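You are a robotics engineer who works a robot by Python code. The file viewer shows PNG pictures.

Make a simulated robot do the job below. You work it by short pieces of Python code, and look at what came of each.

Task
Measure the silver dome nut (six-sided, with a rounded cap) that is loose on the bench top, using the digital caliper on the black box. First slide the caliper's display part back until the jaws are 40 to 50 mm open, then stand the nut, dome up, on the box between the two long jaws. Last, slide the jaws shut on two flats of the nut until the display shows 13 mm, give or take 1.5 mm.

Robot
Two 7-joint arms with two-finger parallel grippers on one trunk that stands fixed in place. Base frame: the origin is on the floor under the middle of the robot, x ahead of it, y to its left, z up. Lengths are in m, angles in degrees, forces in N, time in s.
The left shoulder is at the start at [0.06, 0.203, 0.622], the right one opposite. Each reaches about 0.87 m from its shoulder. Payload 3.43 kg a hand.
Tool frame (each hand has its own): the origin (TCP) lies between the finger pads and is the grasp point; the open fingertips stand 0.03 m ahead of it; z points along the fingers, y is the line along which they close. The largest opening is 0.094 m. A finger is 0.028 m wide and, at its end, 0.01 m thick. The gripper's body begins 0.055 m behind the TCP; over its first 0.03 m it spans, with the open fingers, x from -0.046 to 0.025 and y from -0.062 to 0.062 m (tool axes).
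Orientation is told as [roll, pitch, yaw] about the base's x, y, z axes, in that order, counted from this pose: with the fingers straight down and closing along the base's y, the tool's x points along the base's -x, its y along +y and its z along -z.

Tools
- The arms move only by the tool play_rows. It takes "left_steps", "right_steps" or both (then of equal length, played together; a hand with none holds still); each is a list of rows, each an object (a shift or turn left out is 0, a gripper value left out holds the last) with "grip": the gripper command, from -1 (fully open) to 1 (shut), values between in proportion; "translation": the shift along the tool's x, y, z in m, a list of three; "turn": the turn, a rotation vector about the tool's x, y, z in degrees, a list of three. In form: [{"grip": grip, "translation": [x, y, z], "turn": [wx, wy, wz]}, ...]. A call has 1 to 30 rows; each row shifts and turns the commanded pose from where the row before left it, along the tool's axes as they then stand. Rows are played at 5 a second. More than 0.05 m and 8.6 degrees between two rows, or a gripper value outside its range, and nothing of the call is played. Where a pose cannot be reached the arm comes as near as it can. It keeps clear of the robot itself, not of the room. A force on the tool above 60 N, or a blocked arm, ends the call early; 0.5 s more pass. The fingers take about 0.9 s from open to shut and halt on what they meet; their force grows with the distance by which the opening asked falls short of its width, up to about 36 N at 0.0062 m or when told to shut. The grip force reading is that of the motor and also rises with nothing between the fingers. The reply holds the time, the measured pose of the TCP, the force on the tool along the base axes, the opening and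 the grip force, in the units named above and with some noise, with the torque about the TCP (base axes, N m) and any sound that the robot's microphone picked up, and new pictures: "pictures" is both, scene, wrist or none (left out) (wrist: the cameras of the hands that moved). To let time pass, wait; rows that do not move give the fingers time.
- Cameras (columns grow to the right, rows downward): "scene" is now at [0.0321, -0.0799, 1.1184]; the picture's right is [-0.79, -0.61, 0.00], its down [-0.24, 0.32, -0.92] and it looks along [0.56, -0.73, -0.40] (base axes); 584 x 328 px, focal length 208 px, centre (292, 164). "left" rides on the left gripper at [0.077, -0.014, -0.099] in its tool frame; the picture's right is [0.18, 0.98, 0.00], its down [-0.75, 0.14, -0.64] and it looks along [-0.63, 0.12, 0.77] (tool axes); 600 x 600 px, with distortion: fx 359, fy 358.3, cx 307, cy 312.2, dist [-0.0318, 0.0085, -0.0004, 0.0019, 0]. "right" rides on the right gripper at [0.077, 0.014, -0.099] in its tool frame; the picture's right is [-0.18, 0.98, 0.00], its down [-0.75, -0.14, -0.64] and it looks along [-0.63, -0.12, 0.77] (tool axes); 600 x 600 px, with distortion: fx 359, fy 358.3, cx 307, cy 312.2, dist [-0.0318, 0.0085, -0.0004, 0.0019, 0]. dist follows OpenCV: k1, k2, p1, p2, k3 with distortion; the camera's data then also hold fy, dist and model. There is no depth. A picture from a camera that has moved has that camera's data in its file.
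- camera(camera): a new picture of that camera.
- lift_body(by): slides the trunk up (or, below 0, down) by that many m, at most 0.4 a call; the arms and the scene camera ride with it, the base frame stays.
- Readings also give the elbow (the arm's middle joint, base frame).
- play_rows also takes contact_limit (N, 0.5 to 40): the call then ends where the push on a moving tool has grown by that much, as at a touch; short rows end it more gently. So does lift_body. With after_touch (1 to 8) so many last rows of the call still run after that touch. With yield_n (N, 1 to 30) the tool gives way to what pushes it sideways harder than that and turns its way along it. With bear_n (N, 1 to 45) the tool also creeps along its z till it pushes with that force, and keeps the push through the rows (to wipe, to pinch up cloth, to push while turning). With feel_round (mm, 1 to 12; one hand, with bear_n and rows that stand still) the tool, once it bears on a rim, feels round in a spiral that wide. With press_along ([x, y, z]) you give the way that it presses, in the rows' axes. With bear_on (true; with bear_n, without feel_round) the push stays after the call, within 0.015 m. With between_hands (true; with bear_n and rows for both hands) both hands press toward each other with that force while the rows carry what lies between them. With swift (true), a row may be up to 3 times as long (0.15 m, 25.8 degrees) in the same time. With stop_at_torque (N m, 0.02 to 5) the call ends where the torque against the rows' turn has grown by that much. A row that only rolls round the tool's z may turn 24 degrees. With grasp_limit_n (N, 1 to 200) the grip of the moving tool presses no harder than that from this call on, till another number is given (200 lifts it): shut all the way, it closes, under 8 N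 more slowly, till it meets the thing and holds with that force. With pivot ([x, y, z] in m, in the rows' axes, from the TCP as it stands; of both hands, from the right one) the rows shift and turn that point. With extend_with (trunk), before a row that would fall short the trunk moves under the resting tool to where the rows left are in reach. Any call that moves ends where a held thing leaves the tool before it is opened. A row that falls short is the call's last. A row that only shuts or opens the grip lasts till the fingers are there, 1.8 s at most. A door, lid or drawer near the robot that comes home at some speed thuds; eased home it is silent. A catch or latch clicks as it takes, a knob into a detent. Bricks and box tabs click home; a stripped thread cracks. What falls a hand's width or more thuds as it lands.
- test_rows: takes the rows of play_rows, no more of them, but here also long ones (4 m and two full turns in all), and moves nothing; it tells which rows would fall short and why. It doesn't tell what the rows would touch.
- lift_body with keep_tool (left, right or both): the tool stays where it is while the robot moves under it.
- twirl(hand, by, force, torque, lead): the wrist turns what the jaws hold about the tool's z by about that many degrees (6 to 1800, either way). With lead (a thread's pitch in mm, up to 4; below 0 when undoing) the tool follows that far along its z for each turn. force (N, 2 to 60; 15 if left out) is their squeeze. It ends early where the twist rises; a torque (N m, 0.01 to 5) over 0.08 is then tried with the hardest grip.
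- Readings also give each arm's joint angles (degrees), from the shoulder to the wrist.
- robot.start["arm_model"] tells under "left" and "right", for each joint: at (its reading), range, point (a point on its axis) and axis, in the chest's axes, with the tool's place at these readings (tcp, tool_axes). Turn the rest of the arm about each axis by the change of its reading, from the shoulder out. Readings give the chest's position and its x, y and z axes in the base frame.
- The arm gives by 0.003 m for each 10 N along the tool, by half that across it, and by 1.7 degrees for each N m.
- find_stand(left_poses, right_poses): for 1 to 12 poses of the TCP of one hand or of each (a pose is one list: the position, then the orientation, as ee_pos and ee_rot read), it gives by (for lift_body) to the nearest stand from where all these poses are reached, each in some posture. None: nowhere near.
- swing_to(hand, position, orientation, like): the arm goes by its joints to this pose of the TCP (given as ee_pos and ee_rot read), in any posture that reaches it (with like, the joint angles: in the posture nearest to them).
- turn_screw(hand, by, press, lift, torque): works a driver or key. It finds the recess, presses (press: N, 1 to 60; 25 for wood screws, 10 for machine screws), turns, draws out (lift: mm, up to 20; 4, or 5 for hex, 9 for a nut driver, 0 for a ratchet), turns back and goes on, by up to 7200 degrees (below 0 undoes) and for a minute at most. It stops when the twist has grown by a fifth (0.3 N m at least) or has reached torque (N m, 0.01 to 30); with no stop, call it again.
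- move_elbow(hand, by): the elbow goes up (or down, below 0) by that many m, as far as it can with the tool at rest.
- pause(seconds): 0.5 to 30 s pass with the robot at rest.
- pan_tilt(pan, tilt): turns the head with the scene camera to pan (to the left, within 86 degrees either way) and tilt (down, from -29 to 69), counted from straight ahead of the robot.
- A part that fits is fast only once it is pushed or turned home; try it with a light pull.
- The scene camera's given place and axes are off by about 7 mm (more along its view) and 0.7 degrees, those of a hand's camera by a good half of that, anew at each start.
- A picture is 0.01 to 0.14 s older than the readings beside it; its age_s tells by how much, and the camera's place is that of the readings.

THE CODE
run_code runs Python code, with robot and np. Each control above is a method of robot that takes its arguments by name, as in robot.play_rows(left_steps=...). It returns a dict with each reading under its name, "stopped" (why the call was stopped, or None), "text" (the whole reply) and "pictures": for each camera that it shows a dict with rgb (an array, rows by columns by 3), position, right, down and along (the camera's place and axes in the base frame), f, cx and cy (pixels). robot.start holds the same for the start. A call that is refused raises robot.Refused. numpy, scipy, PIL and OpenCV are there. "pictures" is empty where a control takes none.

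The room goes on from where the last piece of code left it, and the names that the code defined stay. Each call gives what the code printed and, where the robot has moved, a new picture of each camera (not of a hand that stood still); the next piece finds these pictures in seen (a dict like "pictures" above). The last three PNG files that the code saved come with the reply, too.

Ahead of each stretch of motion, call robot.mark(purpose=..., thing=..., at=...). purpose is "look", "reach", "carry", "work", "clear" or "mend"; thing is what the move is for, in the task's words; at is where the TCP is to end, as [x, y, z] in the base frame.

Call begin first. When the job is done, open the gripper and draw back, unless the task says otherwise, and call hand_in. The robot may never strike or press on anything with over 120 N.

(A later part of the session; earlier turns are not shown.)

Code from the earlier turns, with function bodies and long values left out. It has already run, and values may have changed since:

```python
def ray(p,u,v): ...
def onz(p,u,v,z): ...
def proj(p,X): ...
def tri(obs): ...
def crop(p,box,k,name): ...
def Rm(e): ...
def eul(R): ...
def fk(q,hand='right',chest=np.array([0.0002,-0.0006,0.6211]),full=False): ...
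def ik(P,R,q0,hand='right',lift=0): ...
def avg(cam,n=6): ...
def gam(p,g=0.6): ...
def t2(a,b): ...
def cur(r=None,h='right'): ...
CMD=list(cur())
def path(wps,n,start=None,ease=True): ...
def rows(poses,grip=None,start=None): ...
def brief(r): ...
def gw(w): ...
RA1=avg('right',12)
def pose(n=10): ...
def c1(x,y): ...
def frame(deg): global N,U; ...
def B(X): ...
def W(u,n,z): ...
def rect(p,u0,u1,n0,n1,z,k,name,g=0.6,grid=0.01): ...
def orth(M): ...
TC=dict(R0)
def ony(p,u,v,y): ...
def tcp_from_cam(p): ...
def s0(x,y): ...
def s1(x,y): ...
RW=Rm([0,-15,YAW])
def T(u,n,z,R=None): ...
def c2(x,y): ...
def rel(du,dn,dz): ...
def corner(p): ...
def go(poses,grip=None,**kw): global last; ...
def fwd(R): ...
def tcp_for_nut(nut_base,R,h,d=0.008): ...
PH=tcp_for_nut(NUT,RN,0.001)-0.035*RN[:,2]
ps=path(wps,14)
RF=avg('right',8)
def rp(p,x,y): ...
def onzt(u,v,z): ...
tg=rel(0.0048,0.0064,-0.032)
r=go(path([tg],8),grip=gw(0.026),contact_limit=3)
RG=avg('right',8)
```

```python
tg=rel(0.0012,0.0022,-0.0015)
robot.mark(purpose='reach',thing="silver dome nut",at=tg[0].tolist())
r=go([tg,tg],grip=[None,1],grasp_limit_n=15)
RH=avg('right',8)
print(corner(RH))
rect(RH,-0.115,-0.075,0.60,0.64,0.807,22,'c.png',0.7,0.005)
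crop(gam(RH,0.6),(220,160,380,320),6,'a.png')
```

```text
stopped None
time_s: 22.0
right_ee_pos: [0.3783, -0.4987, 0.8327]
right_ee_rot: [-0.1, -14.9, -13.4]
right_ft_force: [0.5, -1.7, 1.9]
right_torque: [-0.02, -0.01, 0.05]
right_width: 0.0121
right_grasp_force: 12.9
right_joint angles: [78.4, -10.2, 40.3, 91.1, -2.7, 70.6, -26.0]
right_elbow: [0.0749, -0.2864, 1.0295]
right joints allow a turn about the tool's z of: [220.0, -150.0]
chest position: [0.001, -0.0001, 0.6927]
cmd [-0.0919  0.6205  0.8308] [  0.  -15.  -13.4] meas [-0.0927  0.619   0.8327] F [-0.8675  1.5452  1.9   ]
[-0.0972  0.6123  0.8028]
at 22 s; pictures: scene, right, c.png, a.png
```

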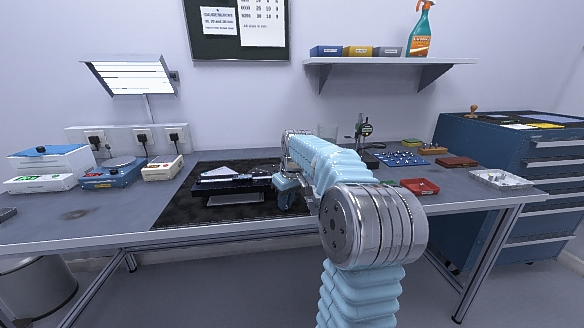

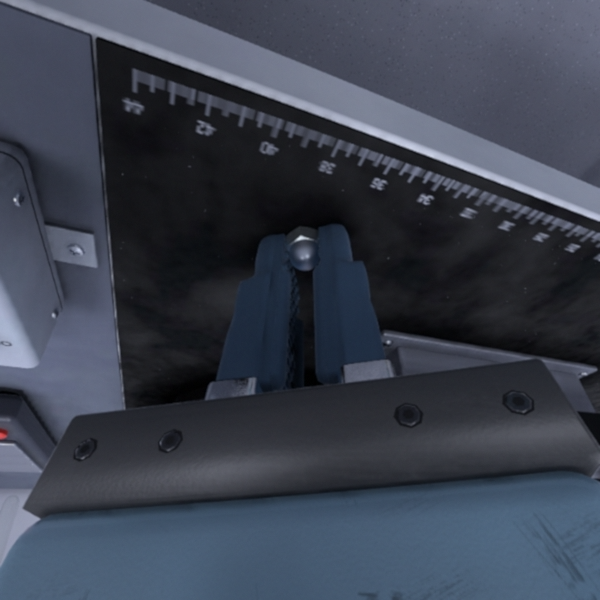

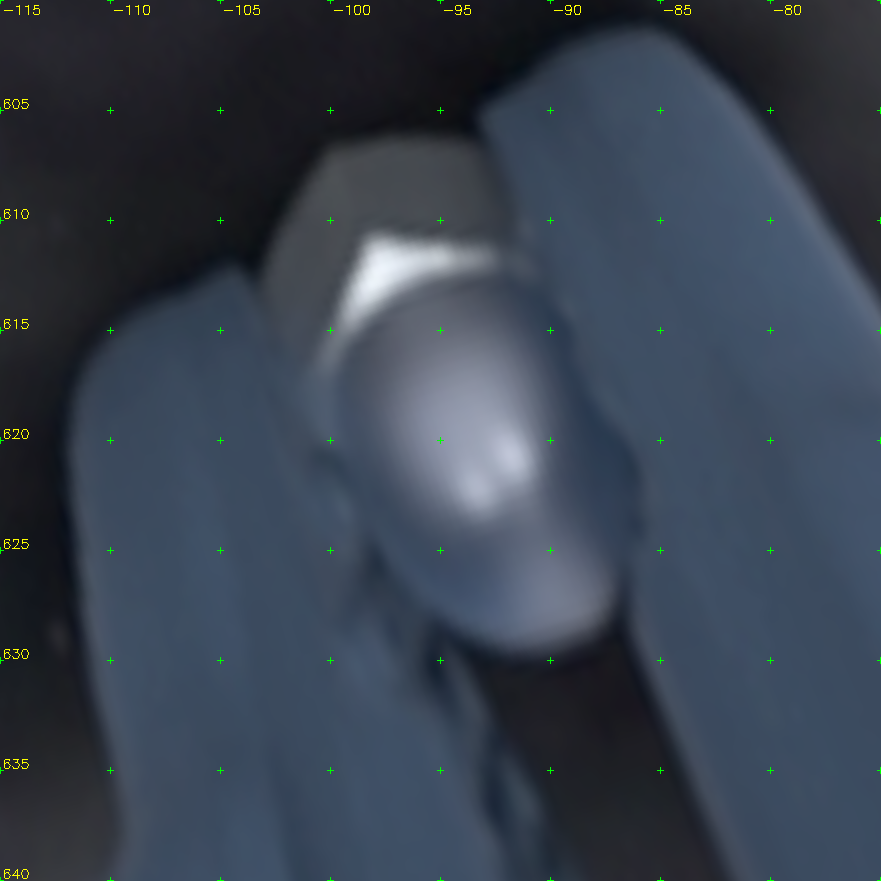

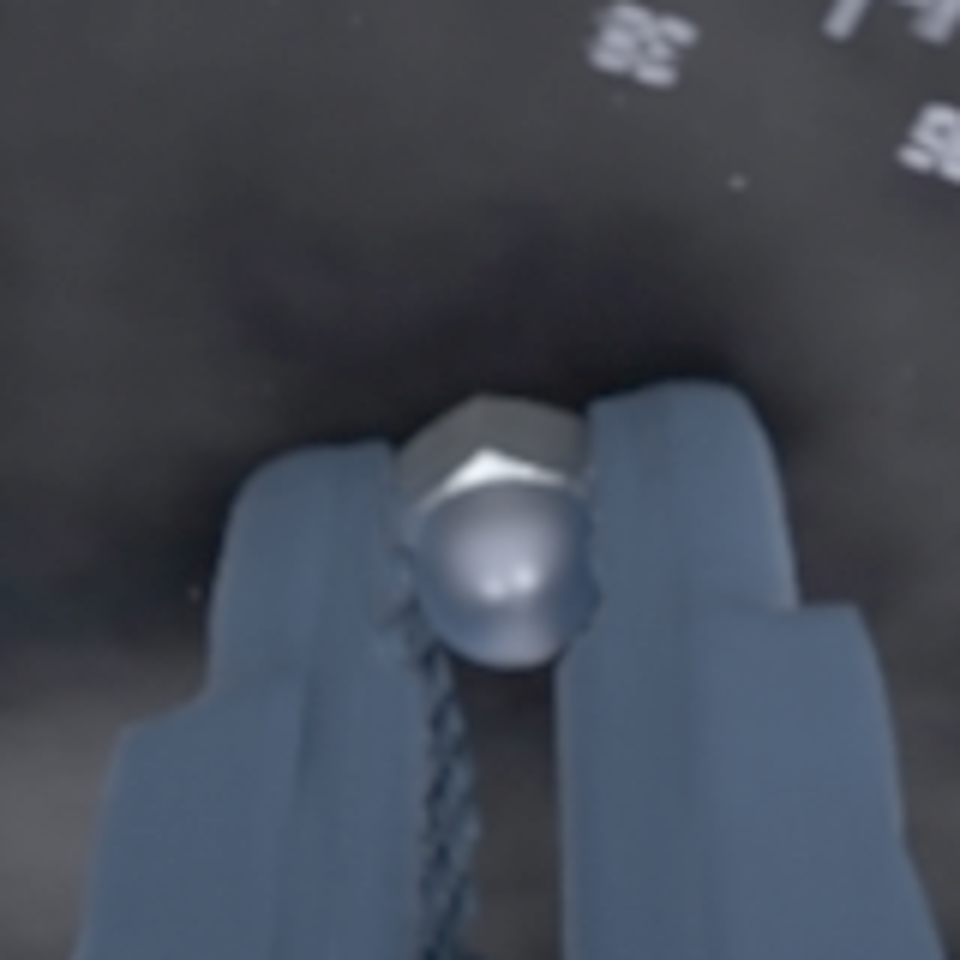

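```python
PP=W(-0.0175,0.7205,0.921)
wps=[(CMD[0]+W(0,-0.002,0.03),Rm([0,-15,-15])),(W(-0.078,0.622,0.912),Rm([0,-15,-27])),(W(-0.042,0.66,0.934),Rm([0,-15,-39])),(W(-0.021,0.70,0.93),RW),(PP,RW)]
ps=path(wps,16)
for p_,R_ in ps: print(B(p_),[B(p_+R_@np.array([x,y,0.03])).round(3) for x,y in((-.014,.017),(.014,.017))])
print(robot.test_rows(right_steps=rows(ps))['text'])
```

```text
[-0.092   0.6203  0.8328] [array([-0.066,  0.63 ,  0.807]), array([-0.08 ,  0.607,  0.8  ])]
[-0.0922  0.62    0.8386] [array([-0.067,  0.63 ,  0.813]), array([-0.08 ,  0.606,  0.806])]
[-0.0923  0.6193  0.8481] [array([-0.067,  0.629,  0.823]), array([-0.08 ,  0.606,  0.816])]
[-0.0919  0.6185  0.8613] [array([-0.067,  0.629,  0.836]), array([-0.08 ,  0.605,  0.829])]
[-0.09    0.6175  0.8777] [array([-0.066,  0.629,  0.852]), array([-0.077,  0.605,  0.845])]
[-0.0857  0.6179  0.8958] [array([-0.062,  0.631,  0.87 ]), array([-0.072,  0.606,  0.863])]
[-0.0777  0.6222  0.9124] [array([-0.055,  0.637,  0.887]), array([-0.063,  0.612,  0.88 ])]
[-0.066   0.6324  0.9243] [array([-0.045,  0.649,  0.899]), array([-0.051,  0.623,  0.892])]
[-0.0524  0.647   0.9313] [array([-0.032,  0.665,  0.906]), array([-0.036,  0.639,  0.899])]
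[-0.0396  0.6633  0.9344] [array([-0.021,  0.683,  0.909]), array([-0.023,  0.656,  0.902])]
[-0.0297  0.6789  0.9345] [array([-0.012,  0.699,  0.909]), array([-0.013,  0.672,  0.902])]
[-0.0233  0.693   0.9321] [array([-0.006,  0.714,  0.907]), array([-0.006,  0.687,  0.9  ])]
[-0.0199  0.7046  0.9283] [array([-0.003,  0.726,  0.903]), array([-0.003,  0.699,  0.896])]
[-0.0184  0.7133  0.9244] [array([-0.001,  0.735,  0.899]), array([-0.001,  0.708,  0.892])]
[-0.0177  0.7187  0.9219] [array([-0.001,  0.74 ,  0.897]), array([-0.001,  0.713,  0.889])]
[-0.0175  0.7205  0.921 ] [array([-0.   ,  0.742,  0.896]), array([-0.   ,  0.715,  0.888])]
every row is in reach
at 22 s; pictures: scene
```

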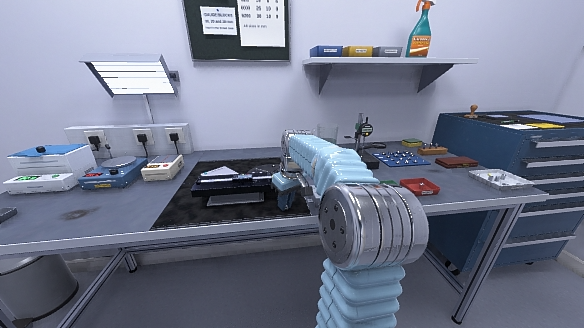

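```python
robot.mark(purpose='carry',thing="silver dome nut",at=PP.tolist())
r=go(ps)
RI=avg('right',8)
print(corner(RI))
rect(RI,-0.07,0.08,0.665,0.765,0.881,9,'b.png',0.6)
crop(gam(RI,0.6),(220,160,380,320),6,'a.png')
```

```text
stopped None
time_s: 25.7
right_ee_pos: [0.5029, -0.5175, 0.9244]
right_ee_rot: [0.1, -15.0, -44.4]
right_ft_force: [0.0, -0.2, 0.1]
right_torque: [-0.04, 0.01, 0.03]
right_width: 0.0121
right_grasp_force: 12.9
right_joint angles: [38.1, 28.0, 56.6, 35.8, -59.6, 107.9, 26.4]
right_elbow: [0.2188, -0.3863, 0.9404]
right joints allow a turn about the tool's z of: [150.0, -200.0]
chest position: [0.0014, -0.0002, 0.6926]
cmd [-0.0175  0.7205  0.921 ] [  0.  -15.  -44.3] meas [-0.0191  0.7214  0.9244] F [-0.1431  0.1397  0.1   ]
[-0.0182  0.7147  0.8944]
at 26 s; pictures: scene, right, b.png, a.png
```

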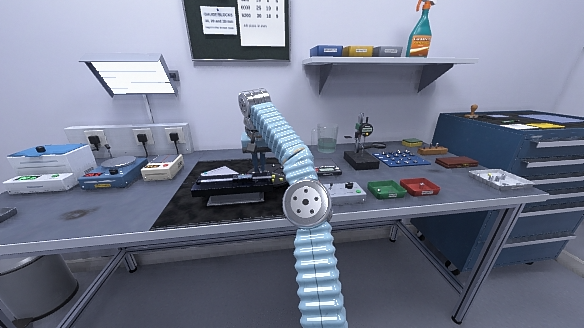

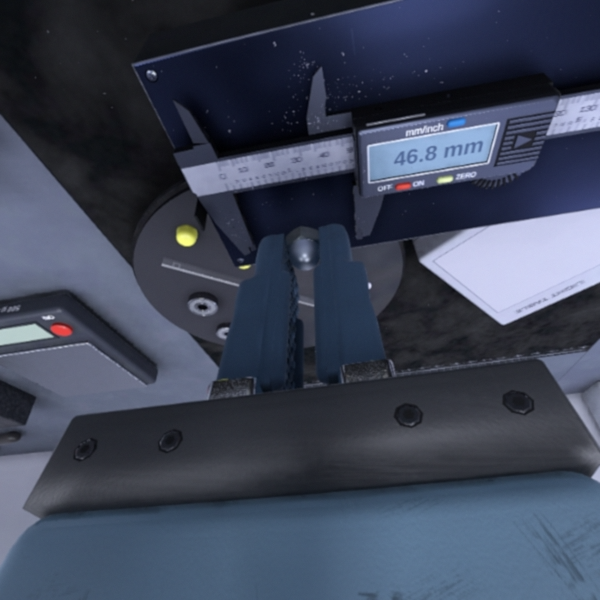

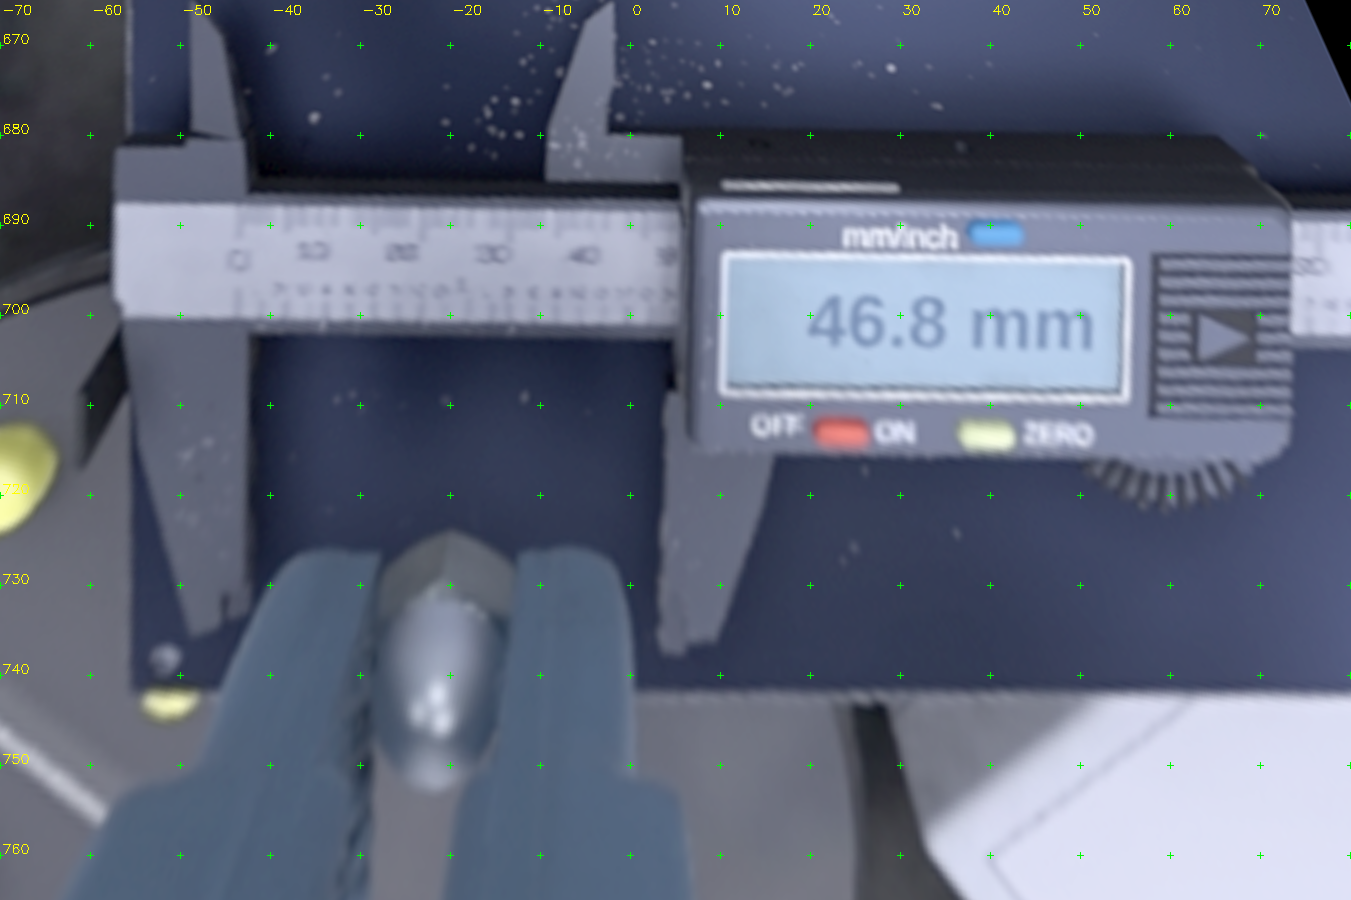

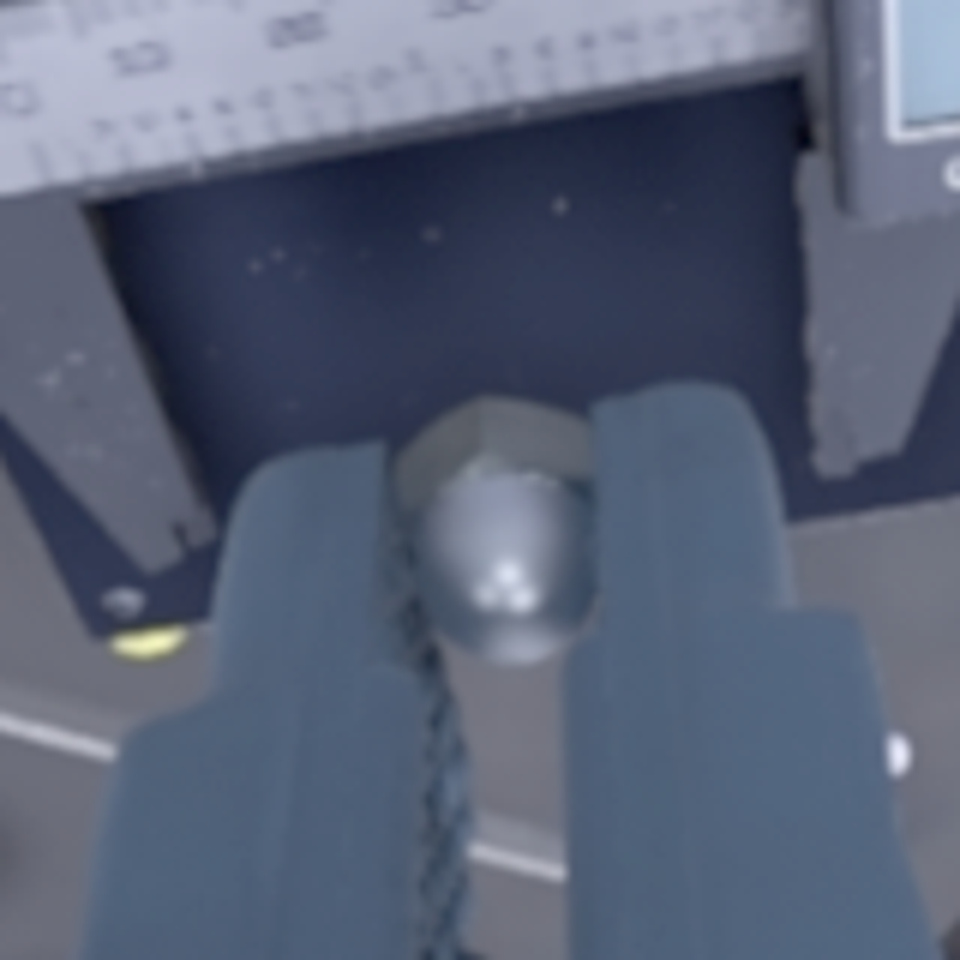

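```python
dz=[-0.002,-0.006,-0.0105,-0.0145,-0.017,-0.0185,-0.0195,-0.0203,-0.0211,-0.0219,-0.0227,-0.0235,-0.0243,-0.025]
ps=[rel(-0.001*min(1,z/-0.012),-0.001*min(1,z/-0.012),z) for z in dz]
robot.mark(purpose='carry',thing="silver dome nut",at=ps[8][0].tolist())
r=go(ps,contact_limit=2.5)
RJ=avg('right',8)
print(corner(RJ))
rect(RJ,-0.07,0.08,0.665,0.765,0.881,9,'b.png',0.6)
crop(gam(RJ,0.6),(200,140,400,340),5,'a.png')
```

```text
stopped stopped in row 9 (right hand): the force on the tool changed by as much as was asked; the commanded pose now lies on the row's line, as far along as the tool got
time_s: 28.0
right_ee_pos: [0.5003, -0.5155, 0.9055]
right_ee_rot: [0.1, -15.1, -44.4]
right_ft_force: [0.6, -0.1, -0.1]
right_torque: [0.0, 0.02, 0.02]
right_width: 0.0122
right_grasp_force: 12.3
right_joint angles: [46.2, 26.1, 61.4, 45.4, -57.0, 103.5, 30.3]
right_elbow: [0.1971, -0.395, 0.9412]
right joints allow a turn about the tool's z of: [140.0, -200.0]
chest position: [0.0014, -0.0003, 0.6924]
stopped in row 9 (right hand): the force on the tool changed by as much as was asked; the commanded pose now lies on the row's line, as far along as the tool got
cmd [-0.0179  0.7172  0.9021] [  0.  -15.  -44.3] meas [-0.0195  0.7181  0.9055] F [ 0.3475  0.4993 -0.1   ]
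[-0.0196  0.7136  0.8757]
at 28 s; pictures: scene, right, b.png, a.png
```

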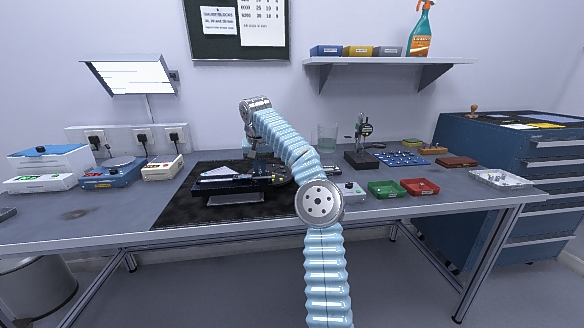

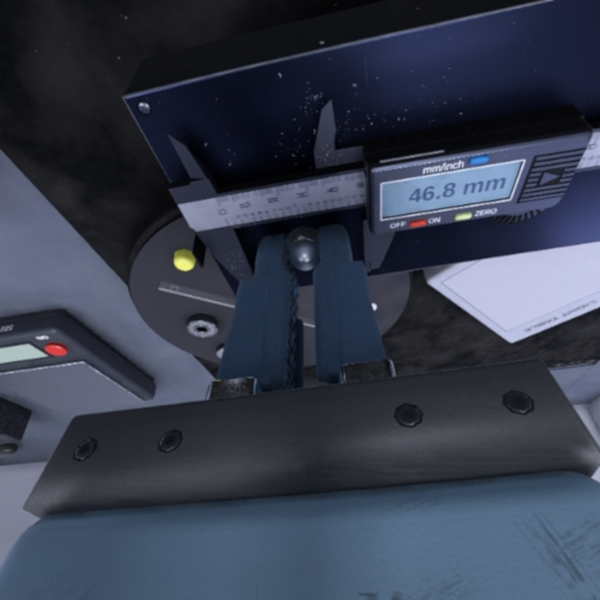

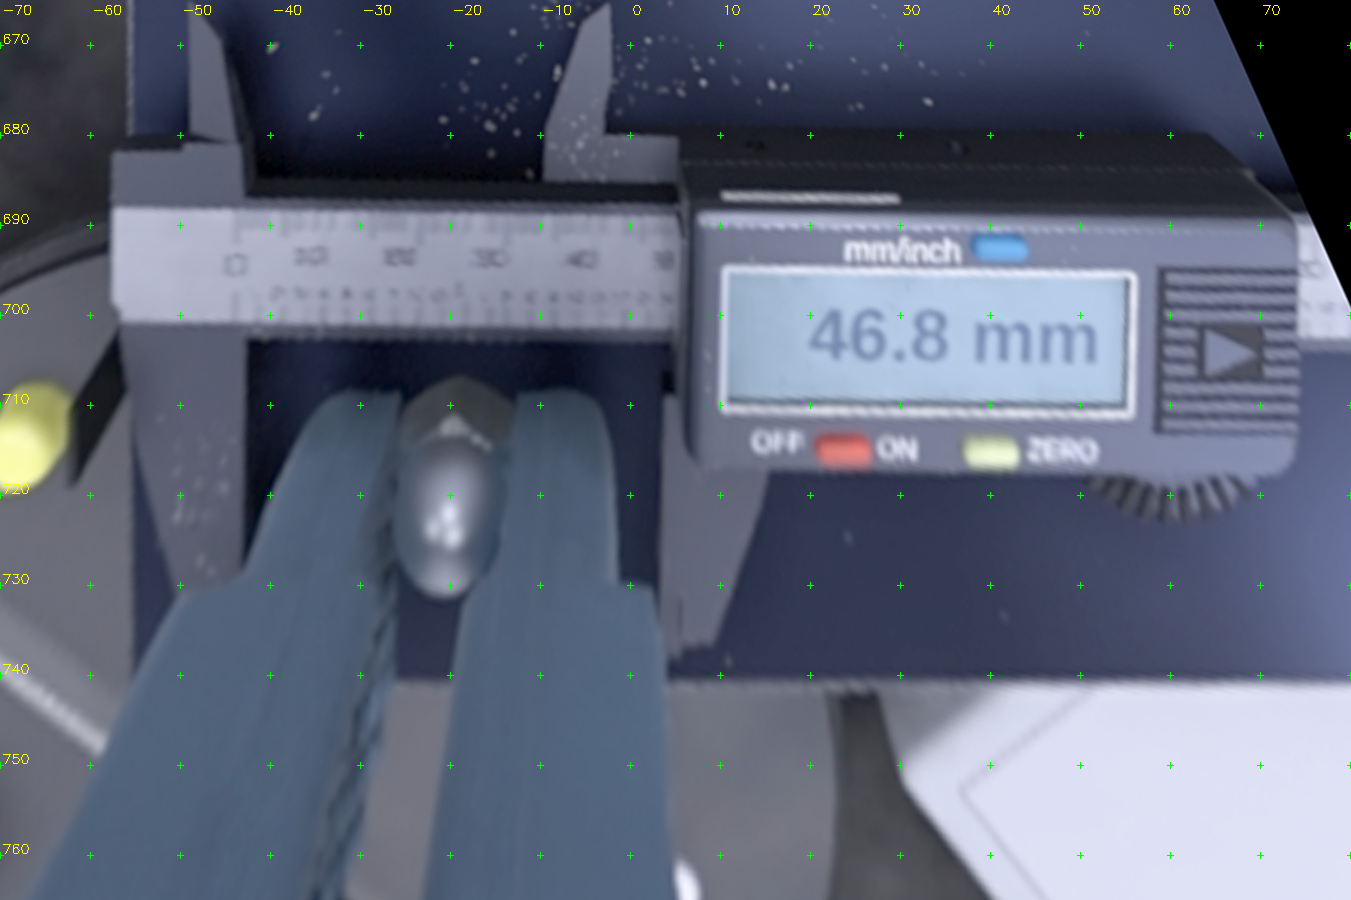

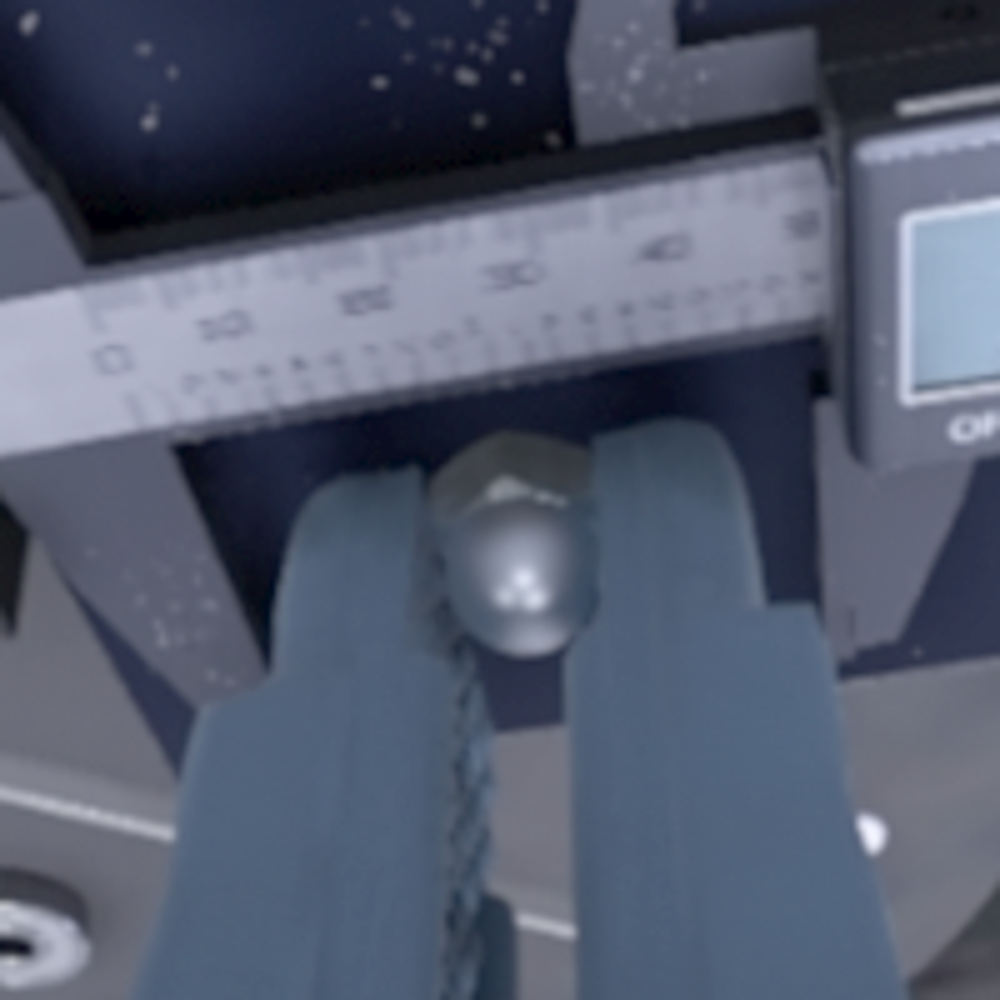

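```python
CMD[0]=W(-0.0185,0.7195,0.9020)
tg=rel(0,-0.005,0.024)
robot.mark(purpose='clear',thing="silver dome nut",at=tg[0].tolist())
ps=[tuple(CMD)]+path([tg],5)
print(robot.test_rows(right_steps=rows(ps))['text'])
r=go(ps,grip=[gw(0.019)]+[None]*5)
RK=avg('right',8)
print(corner(RK))
rect(RK,-0.07,0.08,0.665,0.765,0.881,9,'b.png',0.6)
crop(gam(RK,0.6),(200,120,400,320),5,'a.png')
```

```text
every row is in reach
stopped None
time_s: 29.6
right_ee_pos: [0.497, -0.5123, 0.9276]
right_ee_rot: [0.2, -14.9, -44.4]
right_ft_force: [0.0, -0.5, 0.2]
right_torque: [0.01, -0.03, 0.03]
right_width: 0.0189
right_grasp_force: 0.0
right_joint angles: [39.6, 27.2, 59.2, 37.3, -60.1, 108.6, 27.4]
right_elbow: [0.2133, -0.3855, 0.942]
right joints allow a turn about the tool's z of: [150.0, -200.0]
chest position: [0.0014, -0.0003, 0.6924]
cmd [-0.0185  0.7145  0.926 ] [  0.  -15.  -44.3] meas [-0.0195  0.7135  0.9276] F [-0.3578  0.3492  0.2   ]
[-0.0189  0.7074  0.8981]
at 30 s; pictures: scene, right, b.png, a.png
```

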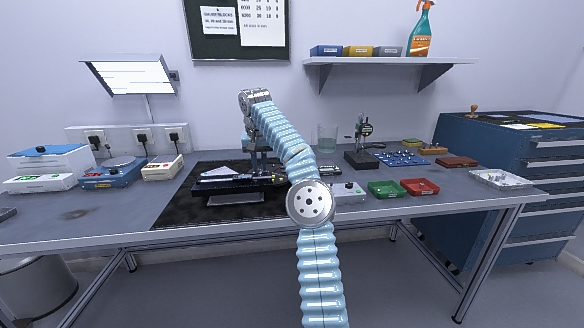

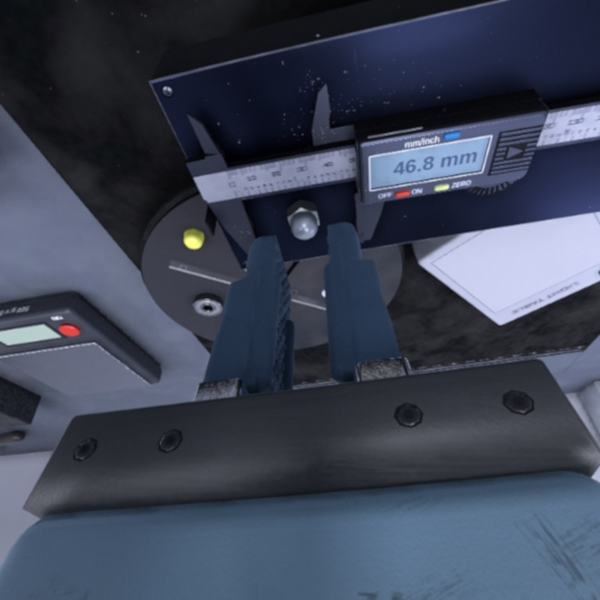

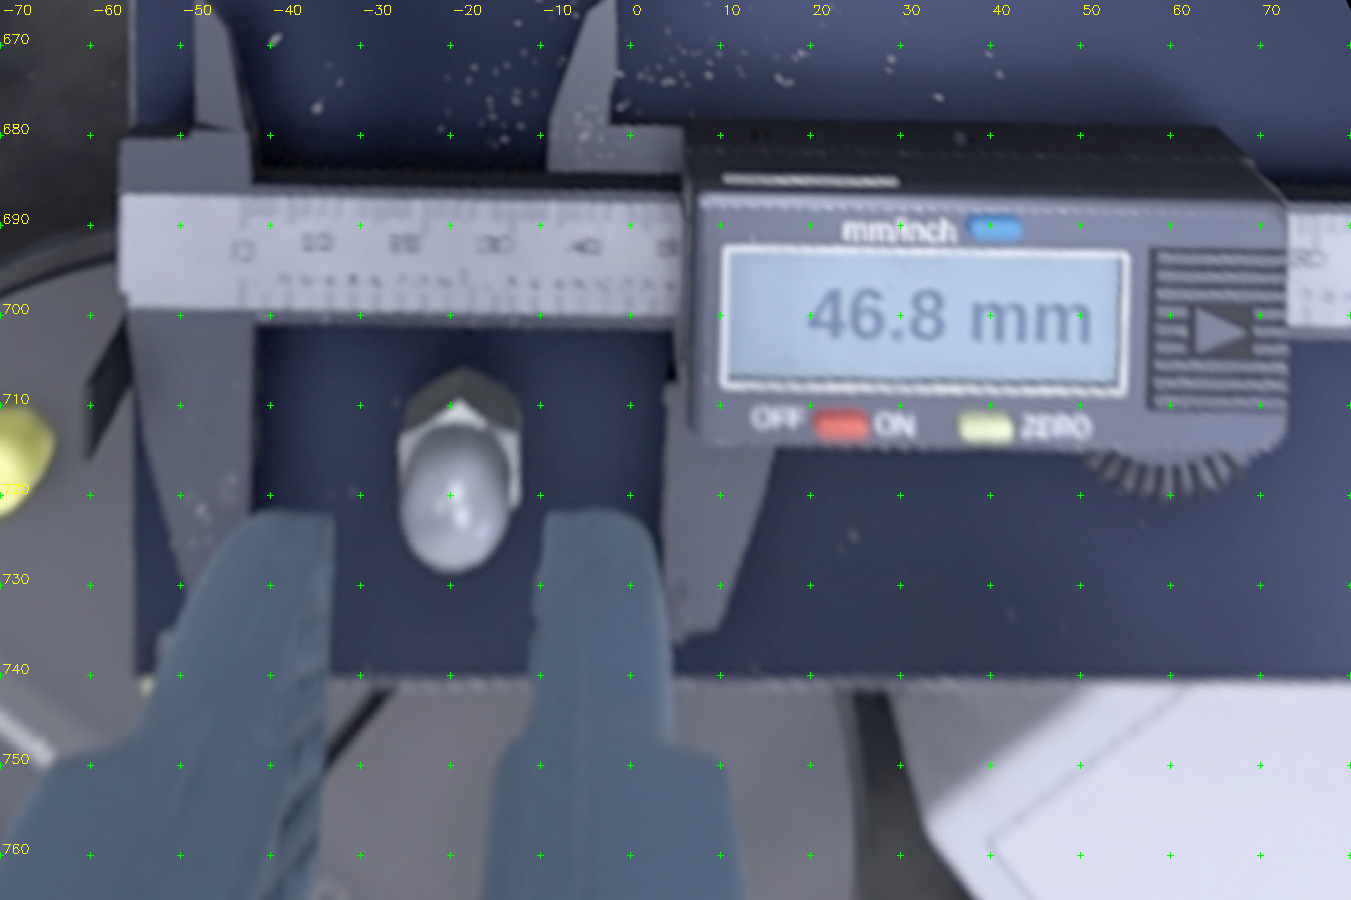

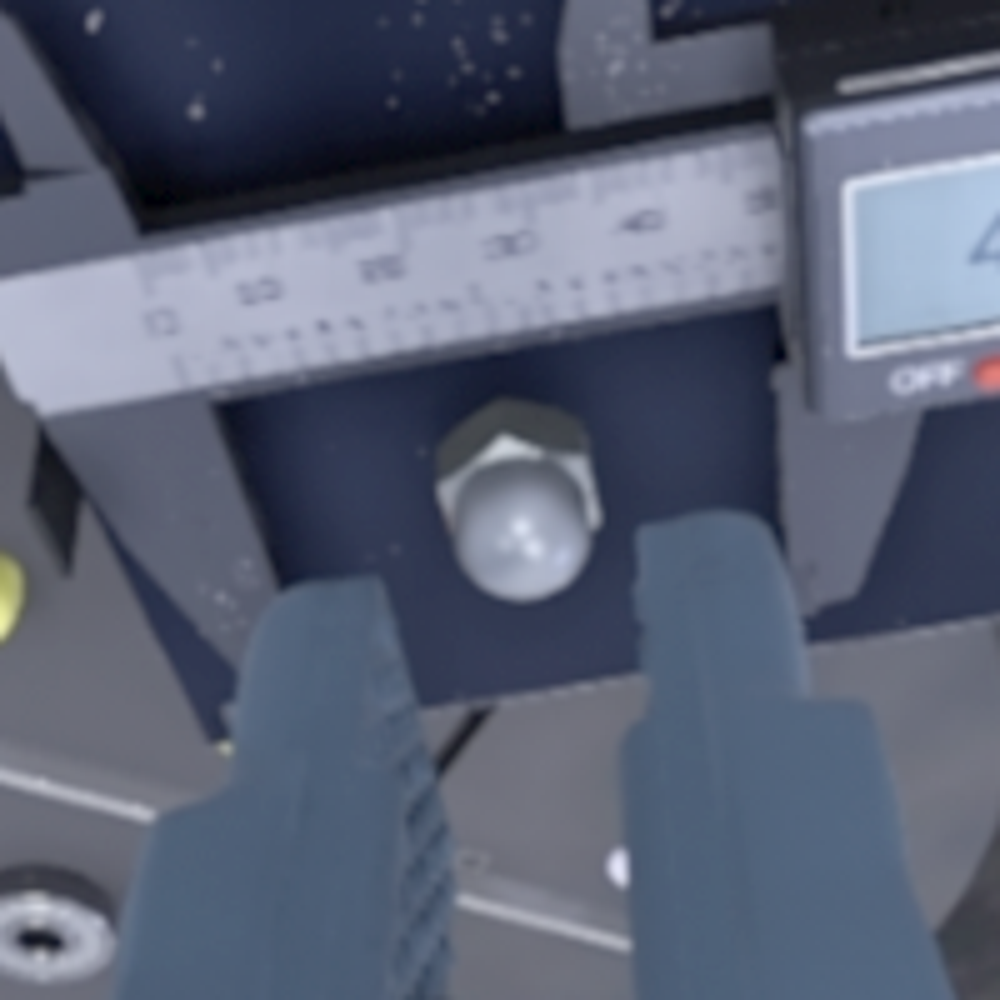

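```python
PT=W(0.031,0.6915,0.9118)
ps1=path([(W(0.008,0.699,0.929),RW),(W(0.0305,0.6915,0.9235),RW)],7)
ps=ps1+[(W(0.031,0.6915,z),RW) for z in (0.9205,0.9165,0.9135,0.9118)]
for p_,_ in ps: print(B(p_))
print(robot.test_rows(right_steps=rows(ps))['text'])
robot.mark(purpose='reach',thing="caliper's display part",at=PT.tolist())
r=go(ps1,grip=gw(0.090))
if r['right_width']>0.087 and not r['stopped']:
    r=go(ps[7:],contact_limit=3)
RL=avg('right',8)
print(corner(RL))
rect(RL,-0.07,0.10,0.665,0.765,0.881,8,'b.png',0.6)
```

```text
[-0.0162  0.713   0.9265]
[-0.0097  0.7088  0.9278]
[-0.0003  0.7031  0.9291]
[0.0106 0.6979 0.9287]
[0.0208 0.6943 0.9265]
[0.0279 0.6922 0.9243]
[0.0305 0.6915 0.9235]
[0.031  0.6915 0.9205]
[0.031  0.6915 0.9165]
[0.031  0.6915 0.9135]
[0.031  0.6915 0.9118]
every row is in reach
stopped None
time_s: 31.2
right_ee_pos: [0.5144, -0.4603, 0.9272]
right_ee_rot: [0.1, -15.3, -44.5]
right_ft_force: [-0.3, 0.4, -0.1]
right_torque: [0.0, -0.01, -0.02]
right_width: 0.0898
right_grasp_force: 0.0
right_joint angles: [36.1, 25.8, 58.7, 44.3, -58.4, 107.3, 35.9]
right_elbow: [0.2147, -0.376, 0.9496]
right joints allow a turn about the tool's z of: [140.0, -210.0]
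chest position: [0.0014, -0.0002, 0.6924]
cmd [0.0305 0.6915 0.9235] [  0.  -15.  -44.3] meas [0.0298 0.6896 0.9272] F [ 0.0768 -0.4941 -0.1   ]
stopped None
time_s: 32.6
right_ee_pos: [0.5148, -0.4606, 0.9148]
right_ee_rot: [0.1, -15.3, -44.5]
right_ft_force: [-0.4, -0.2, -0.5]
right_torque: [0.01, 0.0, 0.0]
right_width: 0.0898
right_grasp_force: 0.1
right_joint angles: [39.7, 24.6, 59.4, 49.3, -55.9, 104.1, 37.6]
right_elbow: [0.2004, -0.3777, 0.9513]
right joints allow a turn about the tool's z of: [140.0, -210.0]
chest position: [0.0014, -0.0002, 0.6924]
cmd [0.031  0.6915 0.9118] [  0.  -15.  -44.3] meas [0.0299 0.6901 0.9148] F [-0.4225 -0.1466 -0.5   ]
[0.0306 0.6855 0.8857]
at 33 s; pictures: scene, right, b.png
```

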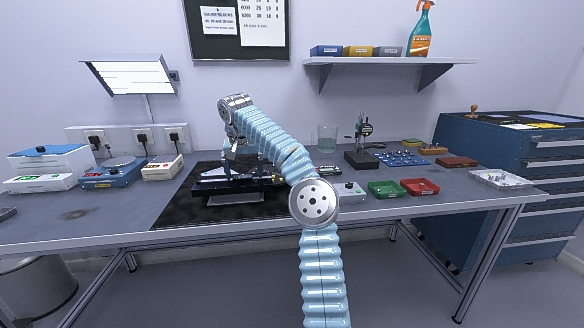

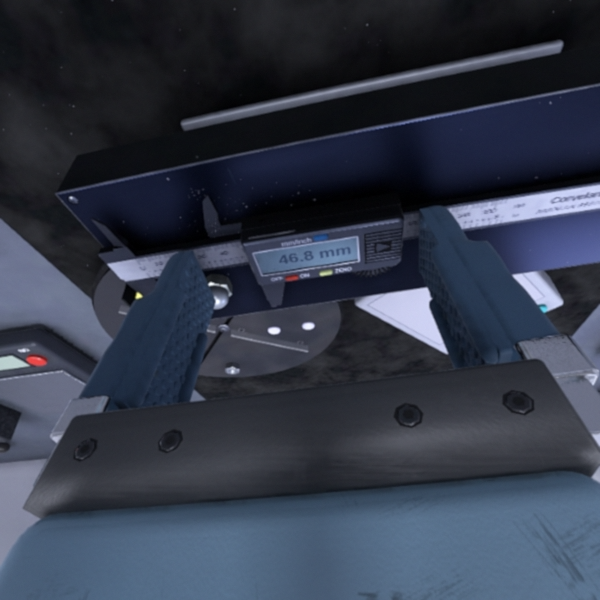

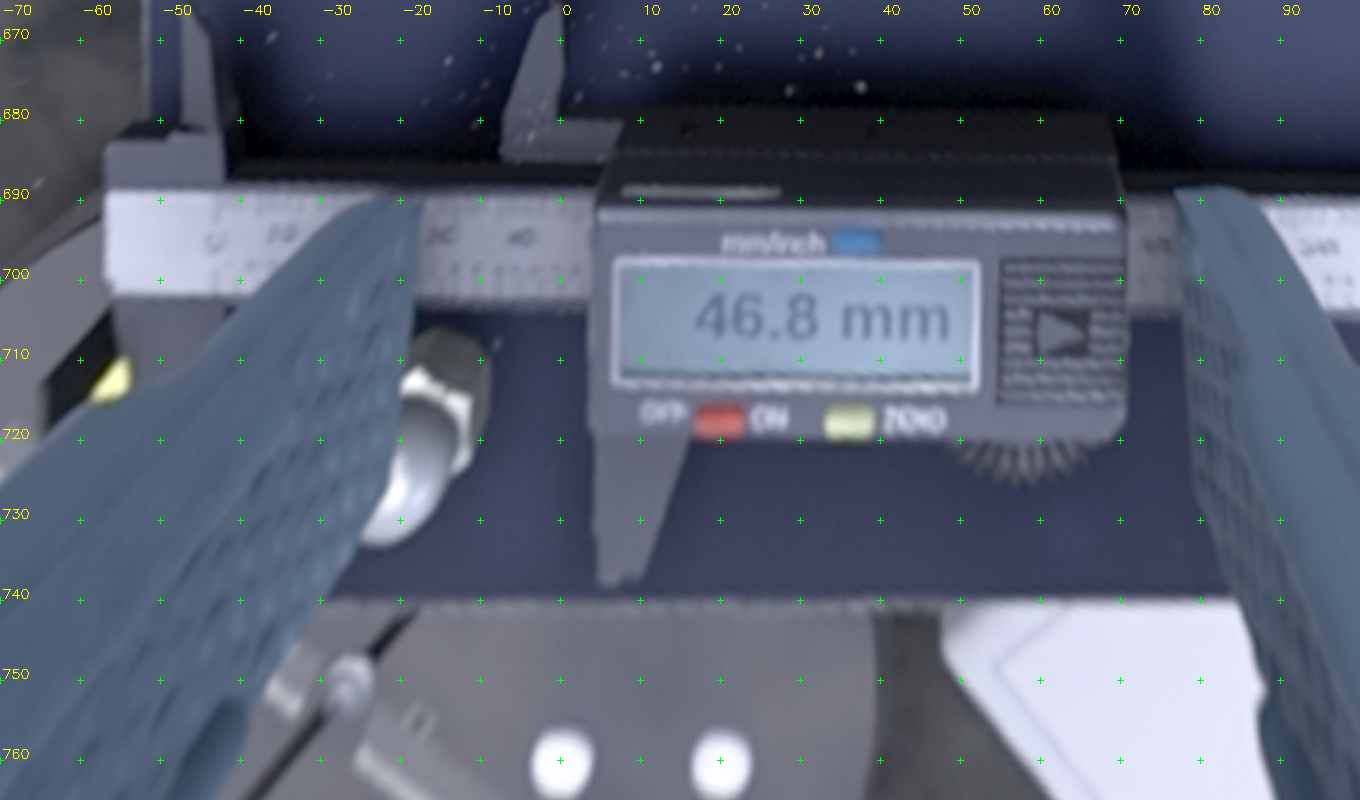

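```python
du=[1.5,4.5,8.5,13,17.5,21.5,25.5,29,32,34.5,36.3,37.6,38.5,39.3,40.1,40.9,41.7,42.5,43.3,44]
ps=[rel(-d/1000,-0.0003*d/40,-0.0005*min(1,d/5)) for d in du]
robot.mark(purpose='work',thing="caliper's display part",at=ps[14][0].tolist())
r=go(ps,contact_limit=4.5)
RM=avg('right',8)
print(corner(RM))
rect(RM,-0.07,0.07,0.665,0.765,0.881,9,'b.png',0.6)
```

```text
stopped stopped in row 11 (right hand): the force on the tool changed by as much as was asked; the commanded pose now lies on the row's line, as far along as the tool got
time_s: 35.3
right_ee_pos: [0.4938, -0.4825, 0.9145]
right_ee_rot: [0.1, -15.3, -44.4]
right_ft_force: [0.5, 0.6, 0.6]
right_torque: [-0.01, 0.02, 0.02]
right_width: 0.0899
right_grasp_force: 0.0
right_joint angles: [48.4, 22.0, 63.4, 52.8, -53.4, 102.4, 35.3]
right_elbow: [0.1787, -0.39, 0.9565]
right joints allow a turn about the tool's z of: [140.0, -210.0]
chest position: [0.0014, -0.0002, 0.6923]
stopped in row 11 (right hand): the force on the tool changed by as much as was asked; the commanded pose now lies on the row's line, as far along as the tool got
cmd [0.0007 0.6918 0.9115] [  0.  -15.  -44.3] meas [-0.0004  0.6904  0.9145] F [ 0.7786 -0.0612  0.6   ]
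[-0.0004  0.6842  0.8855]
at 35 s; pictures: scene, right, b.png
```

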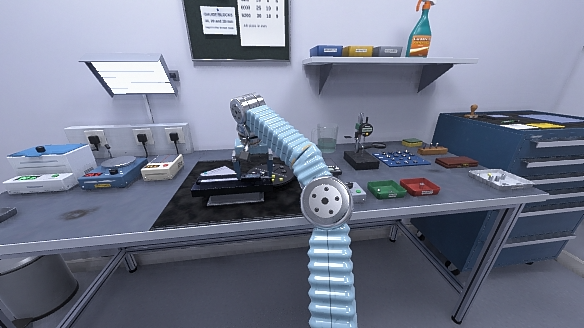

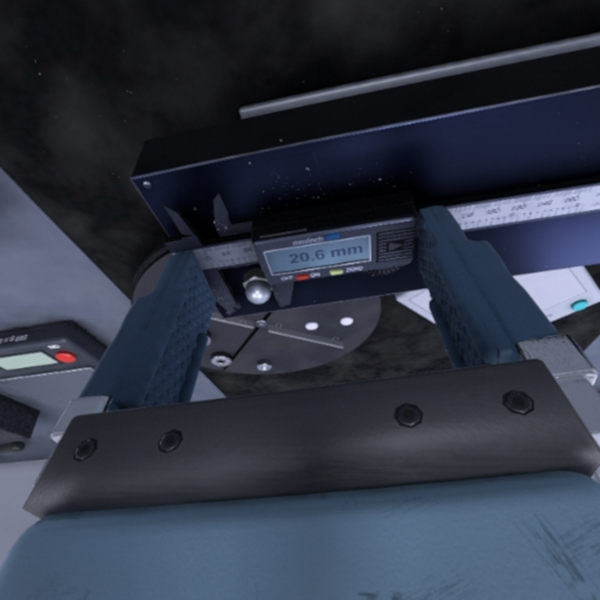

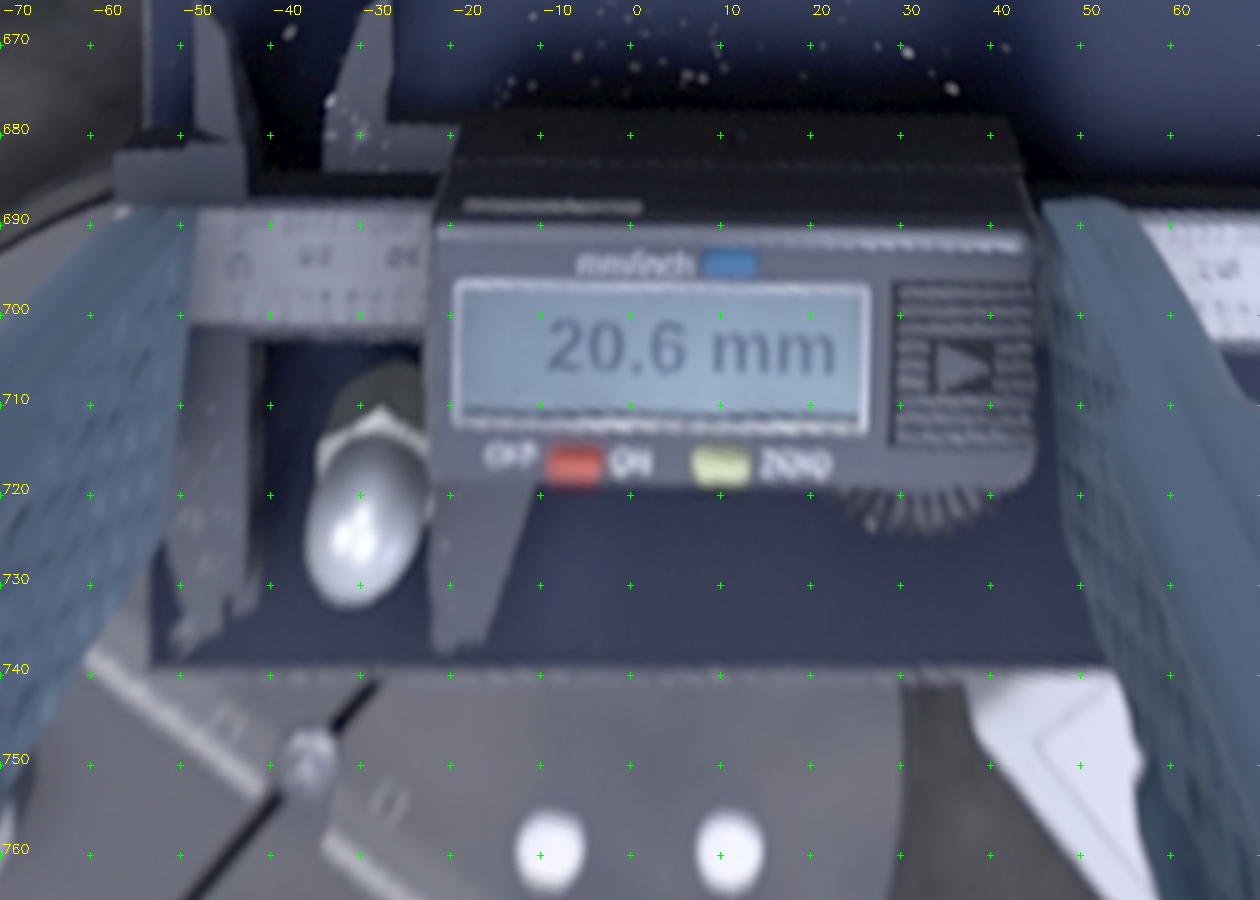

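```python
du=[1,2.5,4,5.5,6.7,7.7,8.5,9.3,10,10.7,11.4]
ps=[rel(-d/1000,0,0) for d in du]
robot.mark(purpose='work',thing="caliper's display part",at=ps[7][0].tolist())
r=go(ps,contact_limit=8)
RM=avg('right',8)
print(corner(RM))
rect(RM,-0.07,0.07,0.665,0.765,0.881,9,'b.png',0.6)
```

```text
stopped stopped in row 5 (right hand): the force on the tool changed by as much as was asked; the commanded pose now lies on the row's line, as far along as the tool got
time_s: 36.7
right_ee_pos: [0.4928, -0.4819, 0.9143]
right_ee_rot: [0.6, -15.3, -44.2]
right_ft_force: [2.8, 2.8, 1.4]
right_torque: [-0.02, -0.01, 0.08]
right_width: 0.0894
right_grasp_force: 0.1
right_joint angles: [49.1, 21.7, 63.6, 52.9, -52.6, 102.0, 34.9]
right_elbow: [0.1774, -0.3906, 0.9574]
right joints allow a turn about the tool's z of: [140.0, -210.0]
chest position: [0.0015, -0.0, 0.6924]
stopped in row 5 (right hand): the force on the tool changed by as much as was asked; the commanded pose now lies on the row's line, as far along as the tool got
cmd [0.0004 0.6906 0.9113] [  0.  -15.  -44.3] meas [-0.0007  0.6893  0.9143] F [3.9595 0.0484 1.4   ]
[-0.0006  0.6839  0.885 ]
at 37 s; pictures: scene, b.png
```

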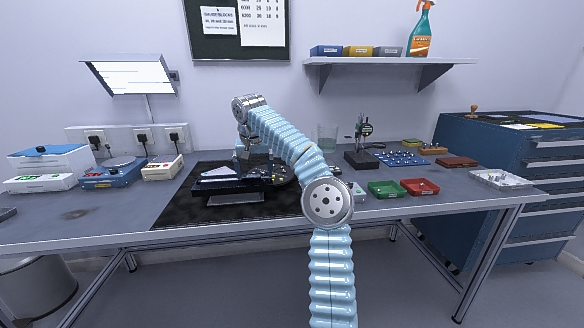

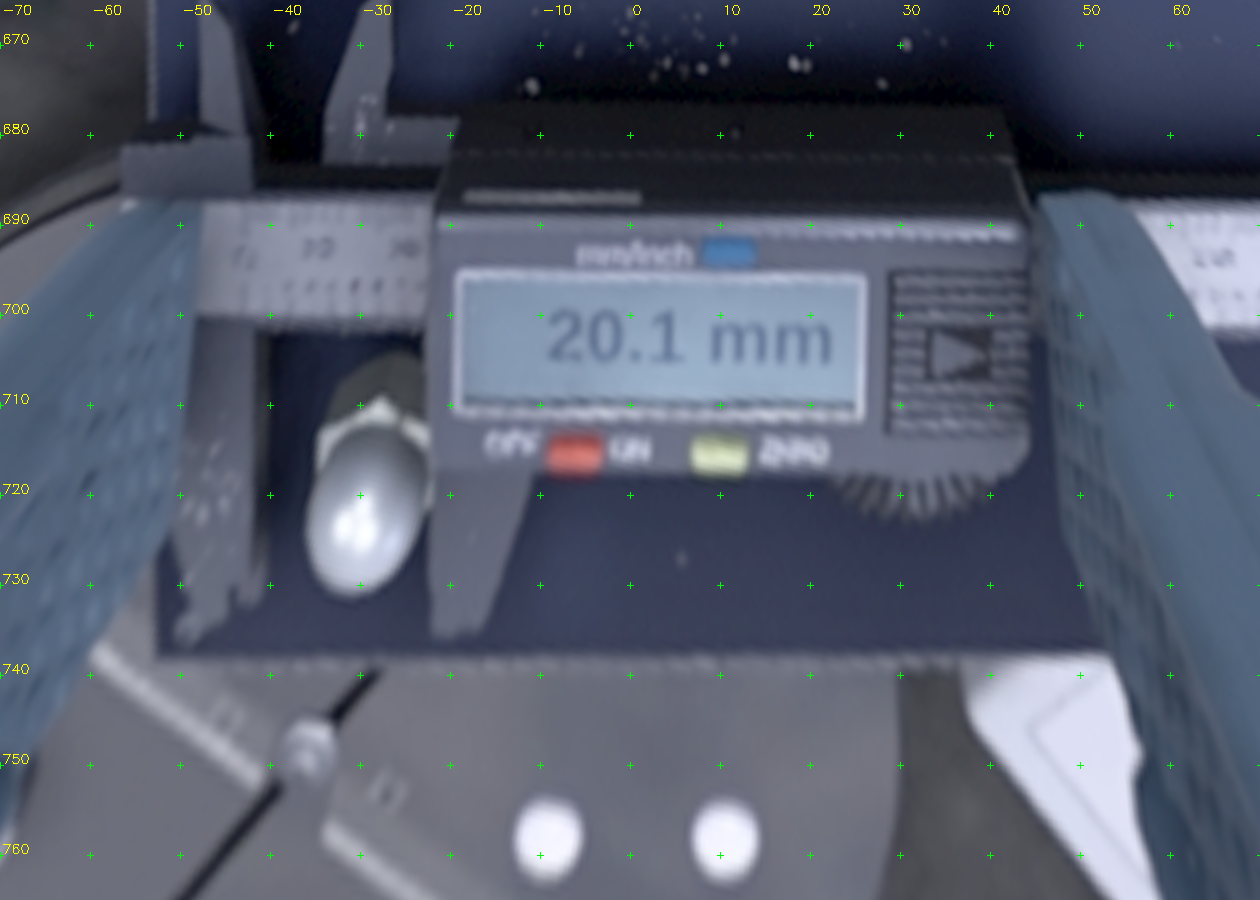

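```python
robot.mark(purpose='work',thing="caliper's display part",at=CMD[0].tolist())
r=go([tuple(CMD)]*3,grip=[gw(0.0865),gw(0.083),gw(0.0795)])
RM=avg('right',8)
print(corner(RM))
rect(RM,-0.07,0.07,0.665,0.765,0.881,9,'b.png',0.6)
```

```text
stopped None
time_s: 37.7
right_ee_pos: [0.4925, -0.4841, 0.9136]
right_ee_rot: [-0.1, -15.1, -44.0]
right_ft_force: [-0.4, -0.1, -0.4]
right_mean force: [0.65, 0.93, 0.53]
right_torque: [-0.02, 0.02, 0.01]
right_width: 0.0797
right_grasp_force: 0.0
right_joint angles: [48.3, 22.0, 63.1, 52.4, -53.4, 102.8, 34.7]
right_elbow: [0.1791, -0.3935, 0.9546]
right joints allow a turn about the tool's z of: [140.0, -210.0]
chest position: [0.0013, -0.0003, 0.6923]
cmd [0.0004 0.6906 0.9113] [  0.  -15.  -44.3] meas [-0.0025  0.6906  0.9136] F [-0.3509 -0.2164 -0.4   ]
[-0.0022  0.684   0.8857]
at 38 s; pictures: scene, right, b.png
```

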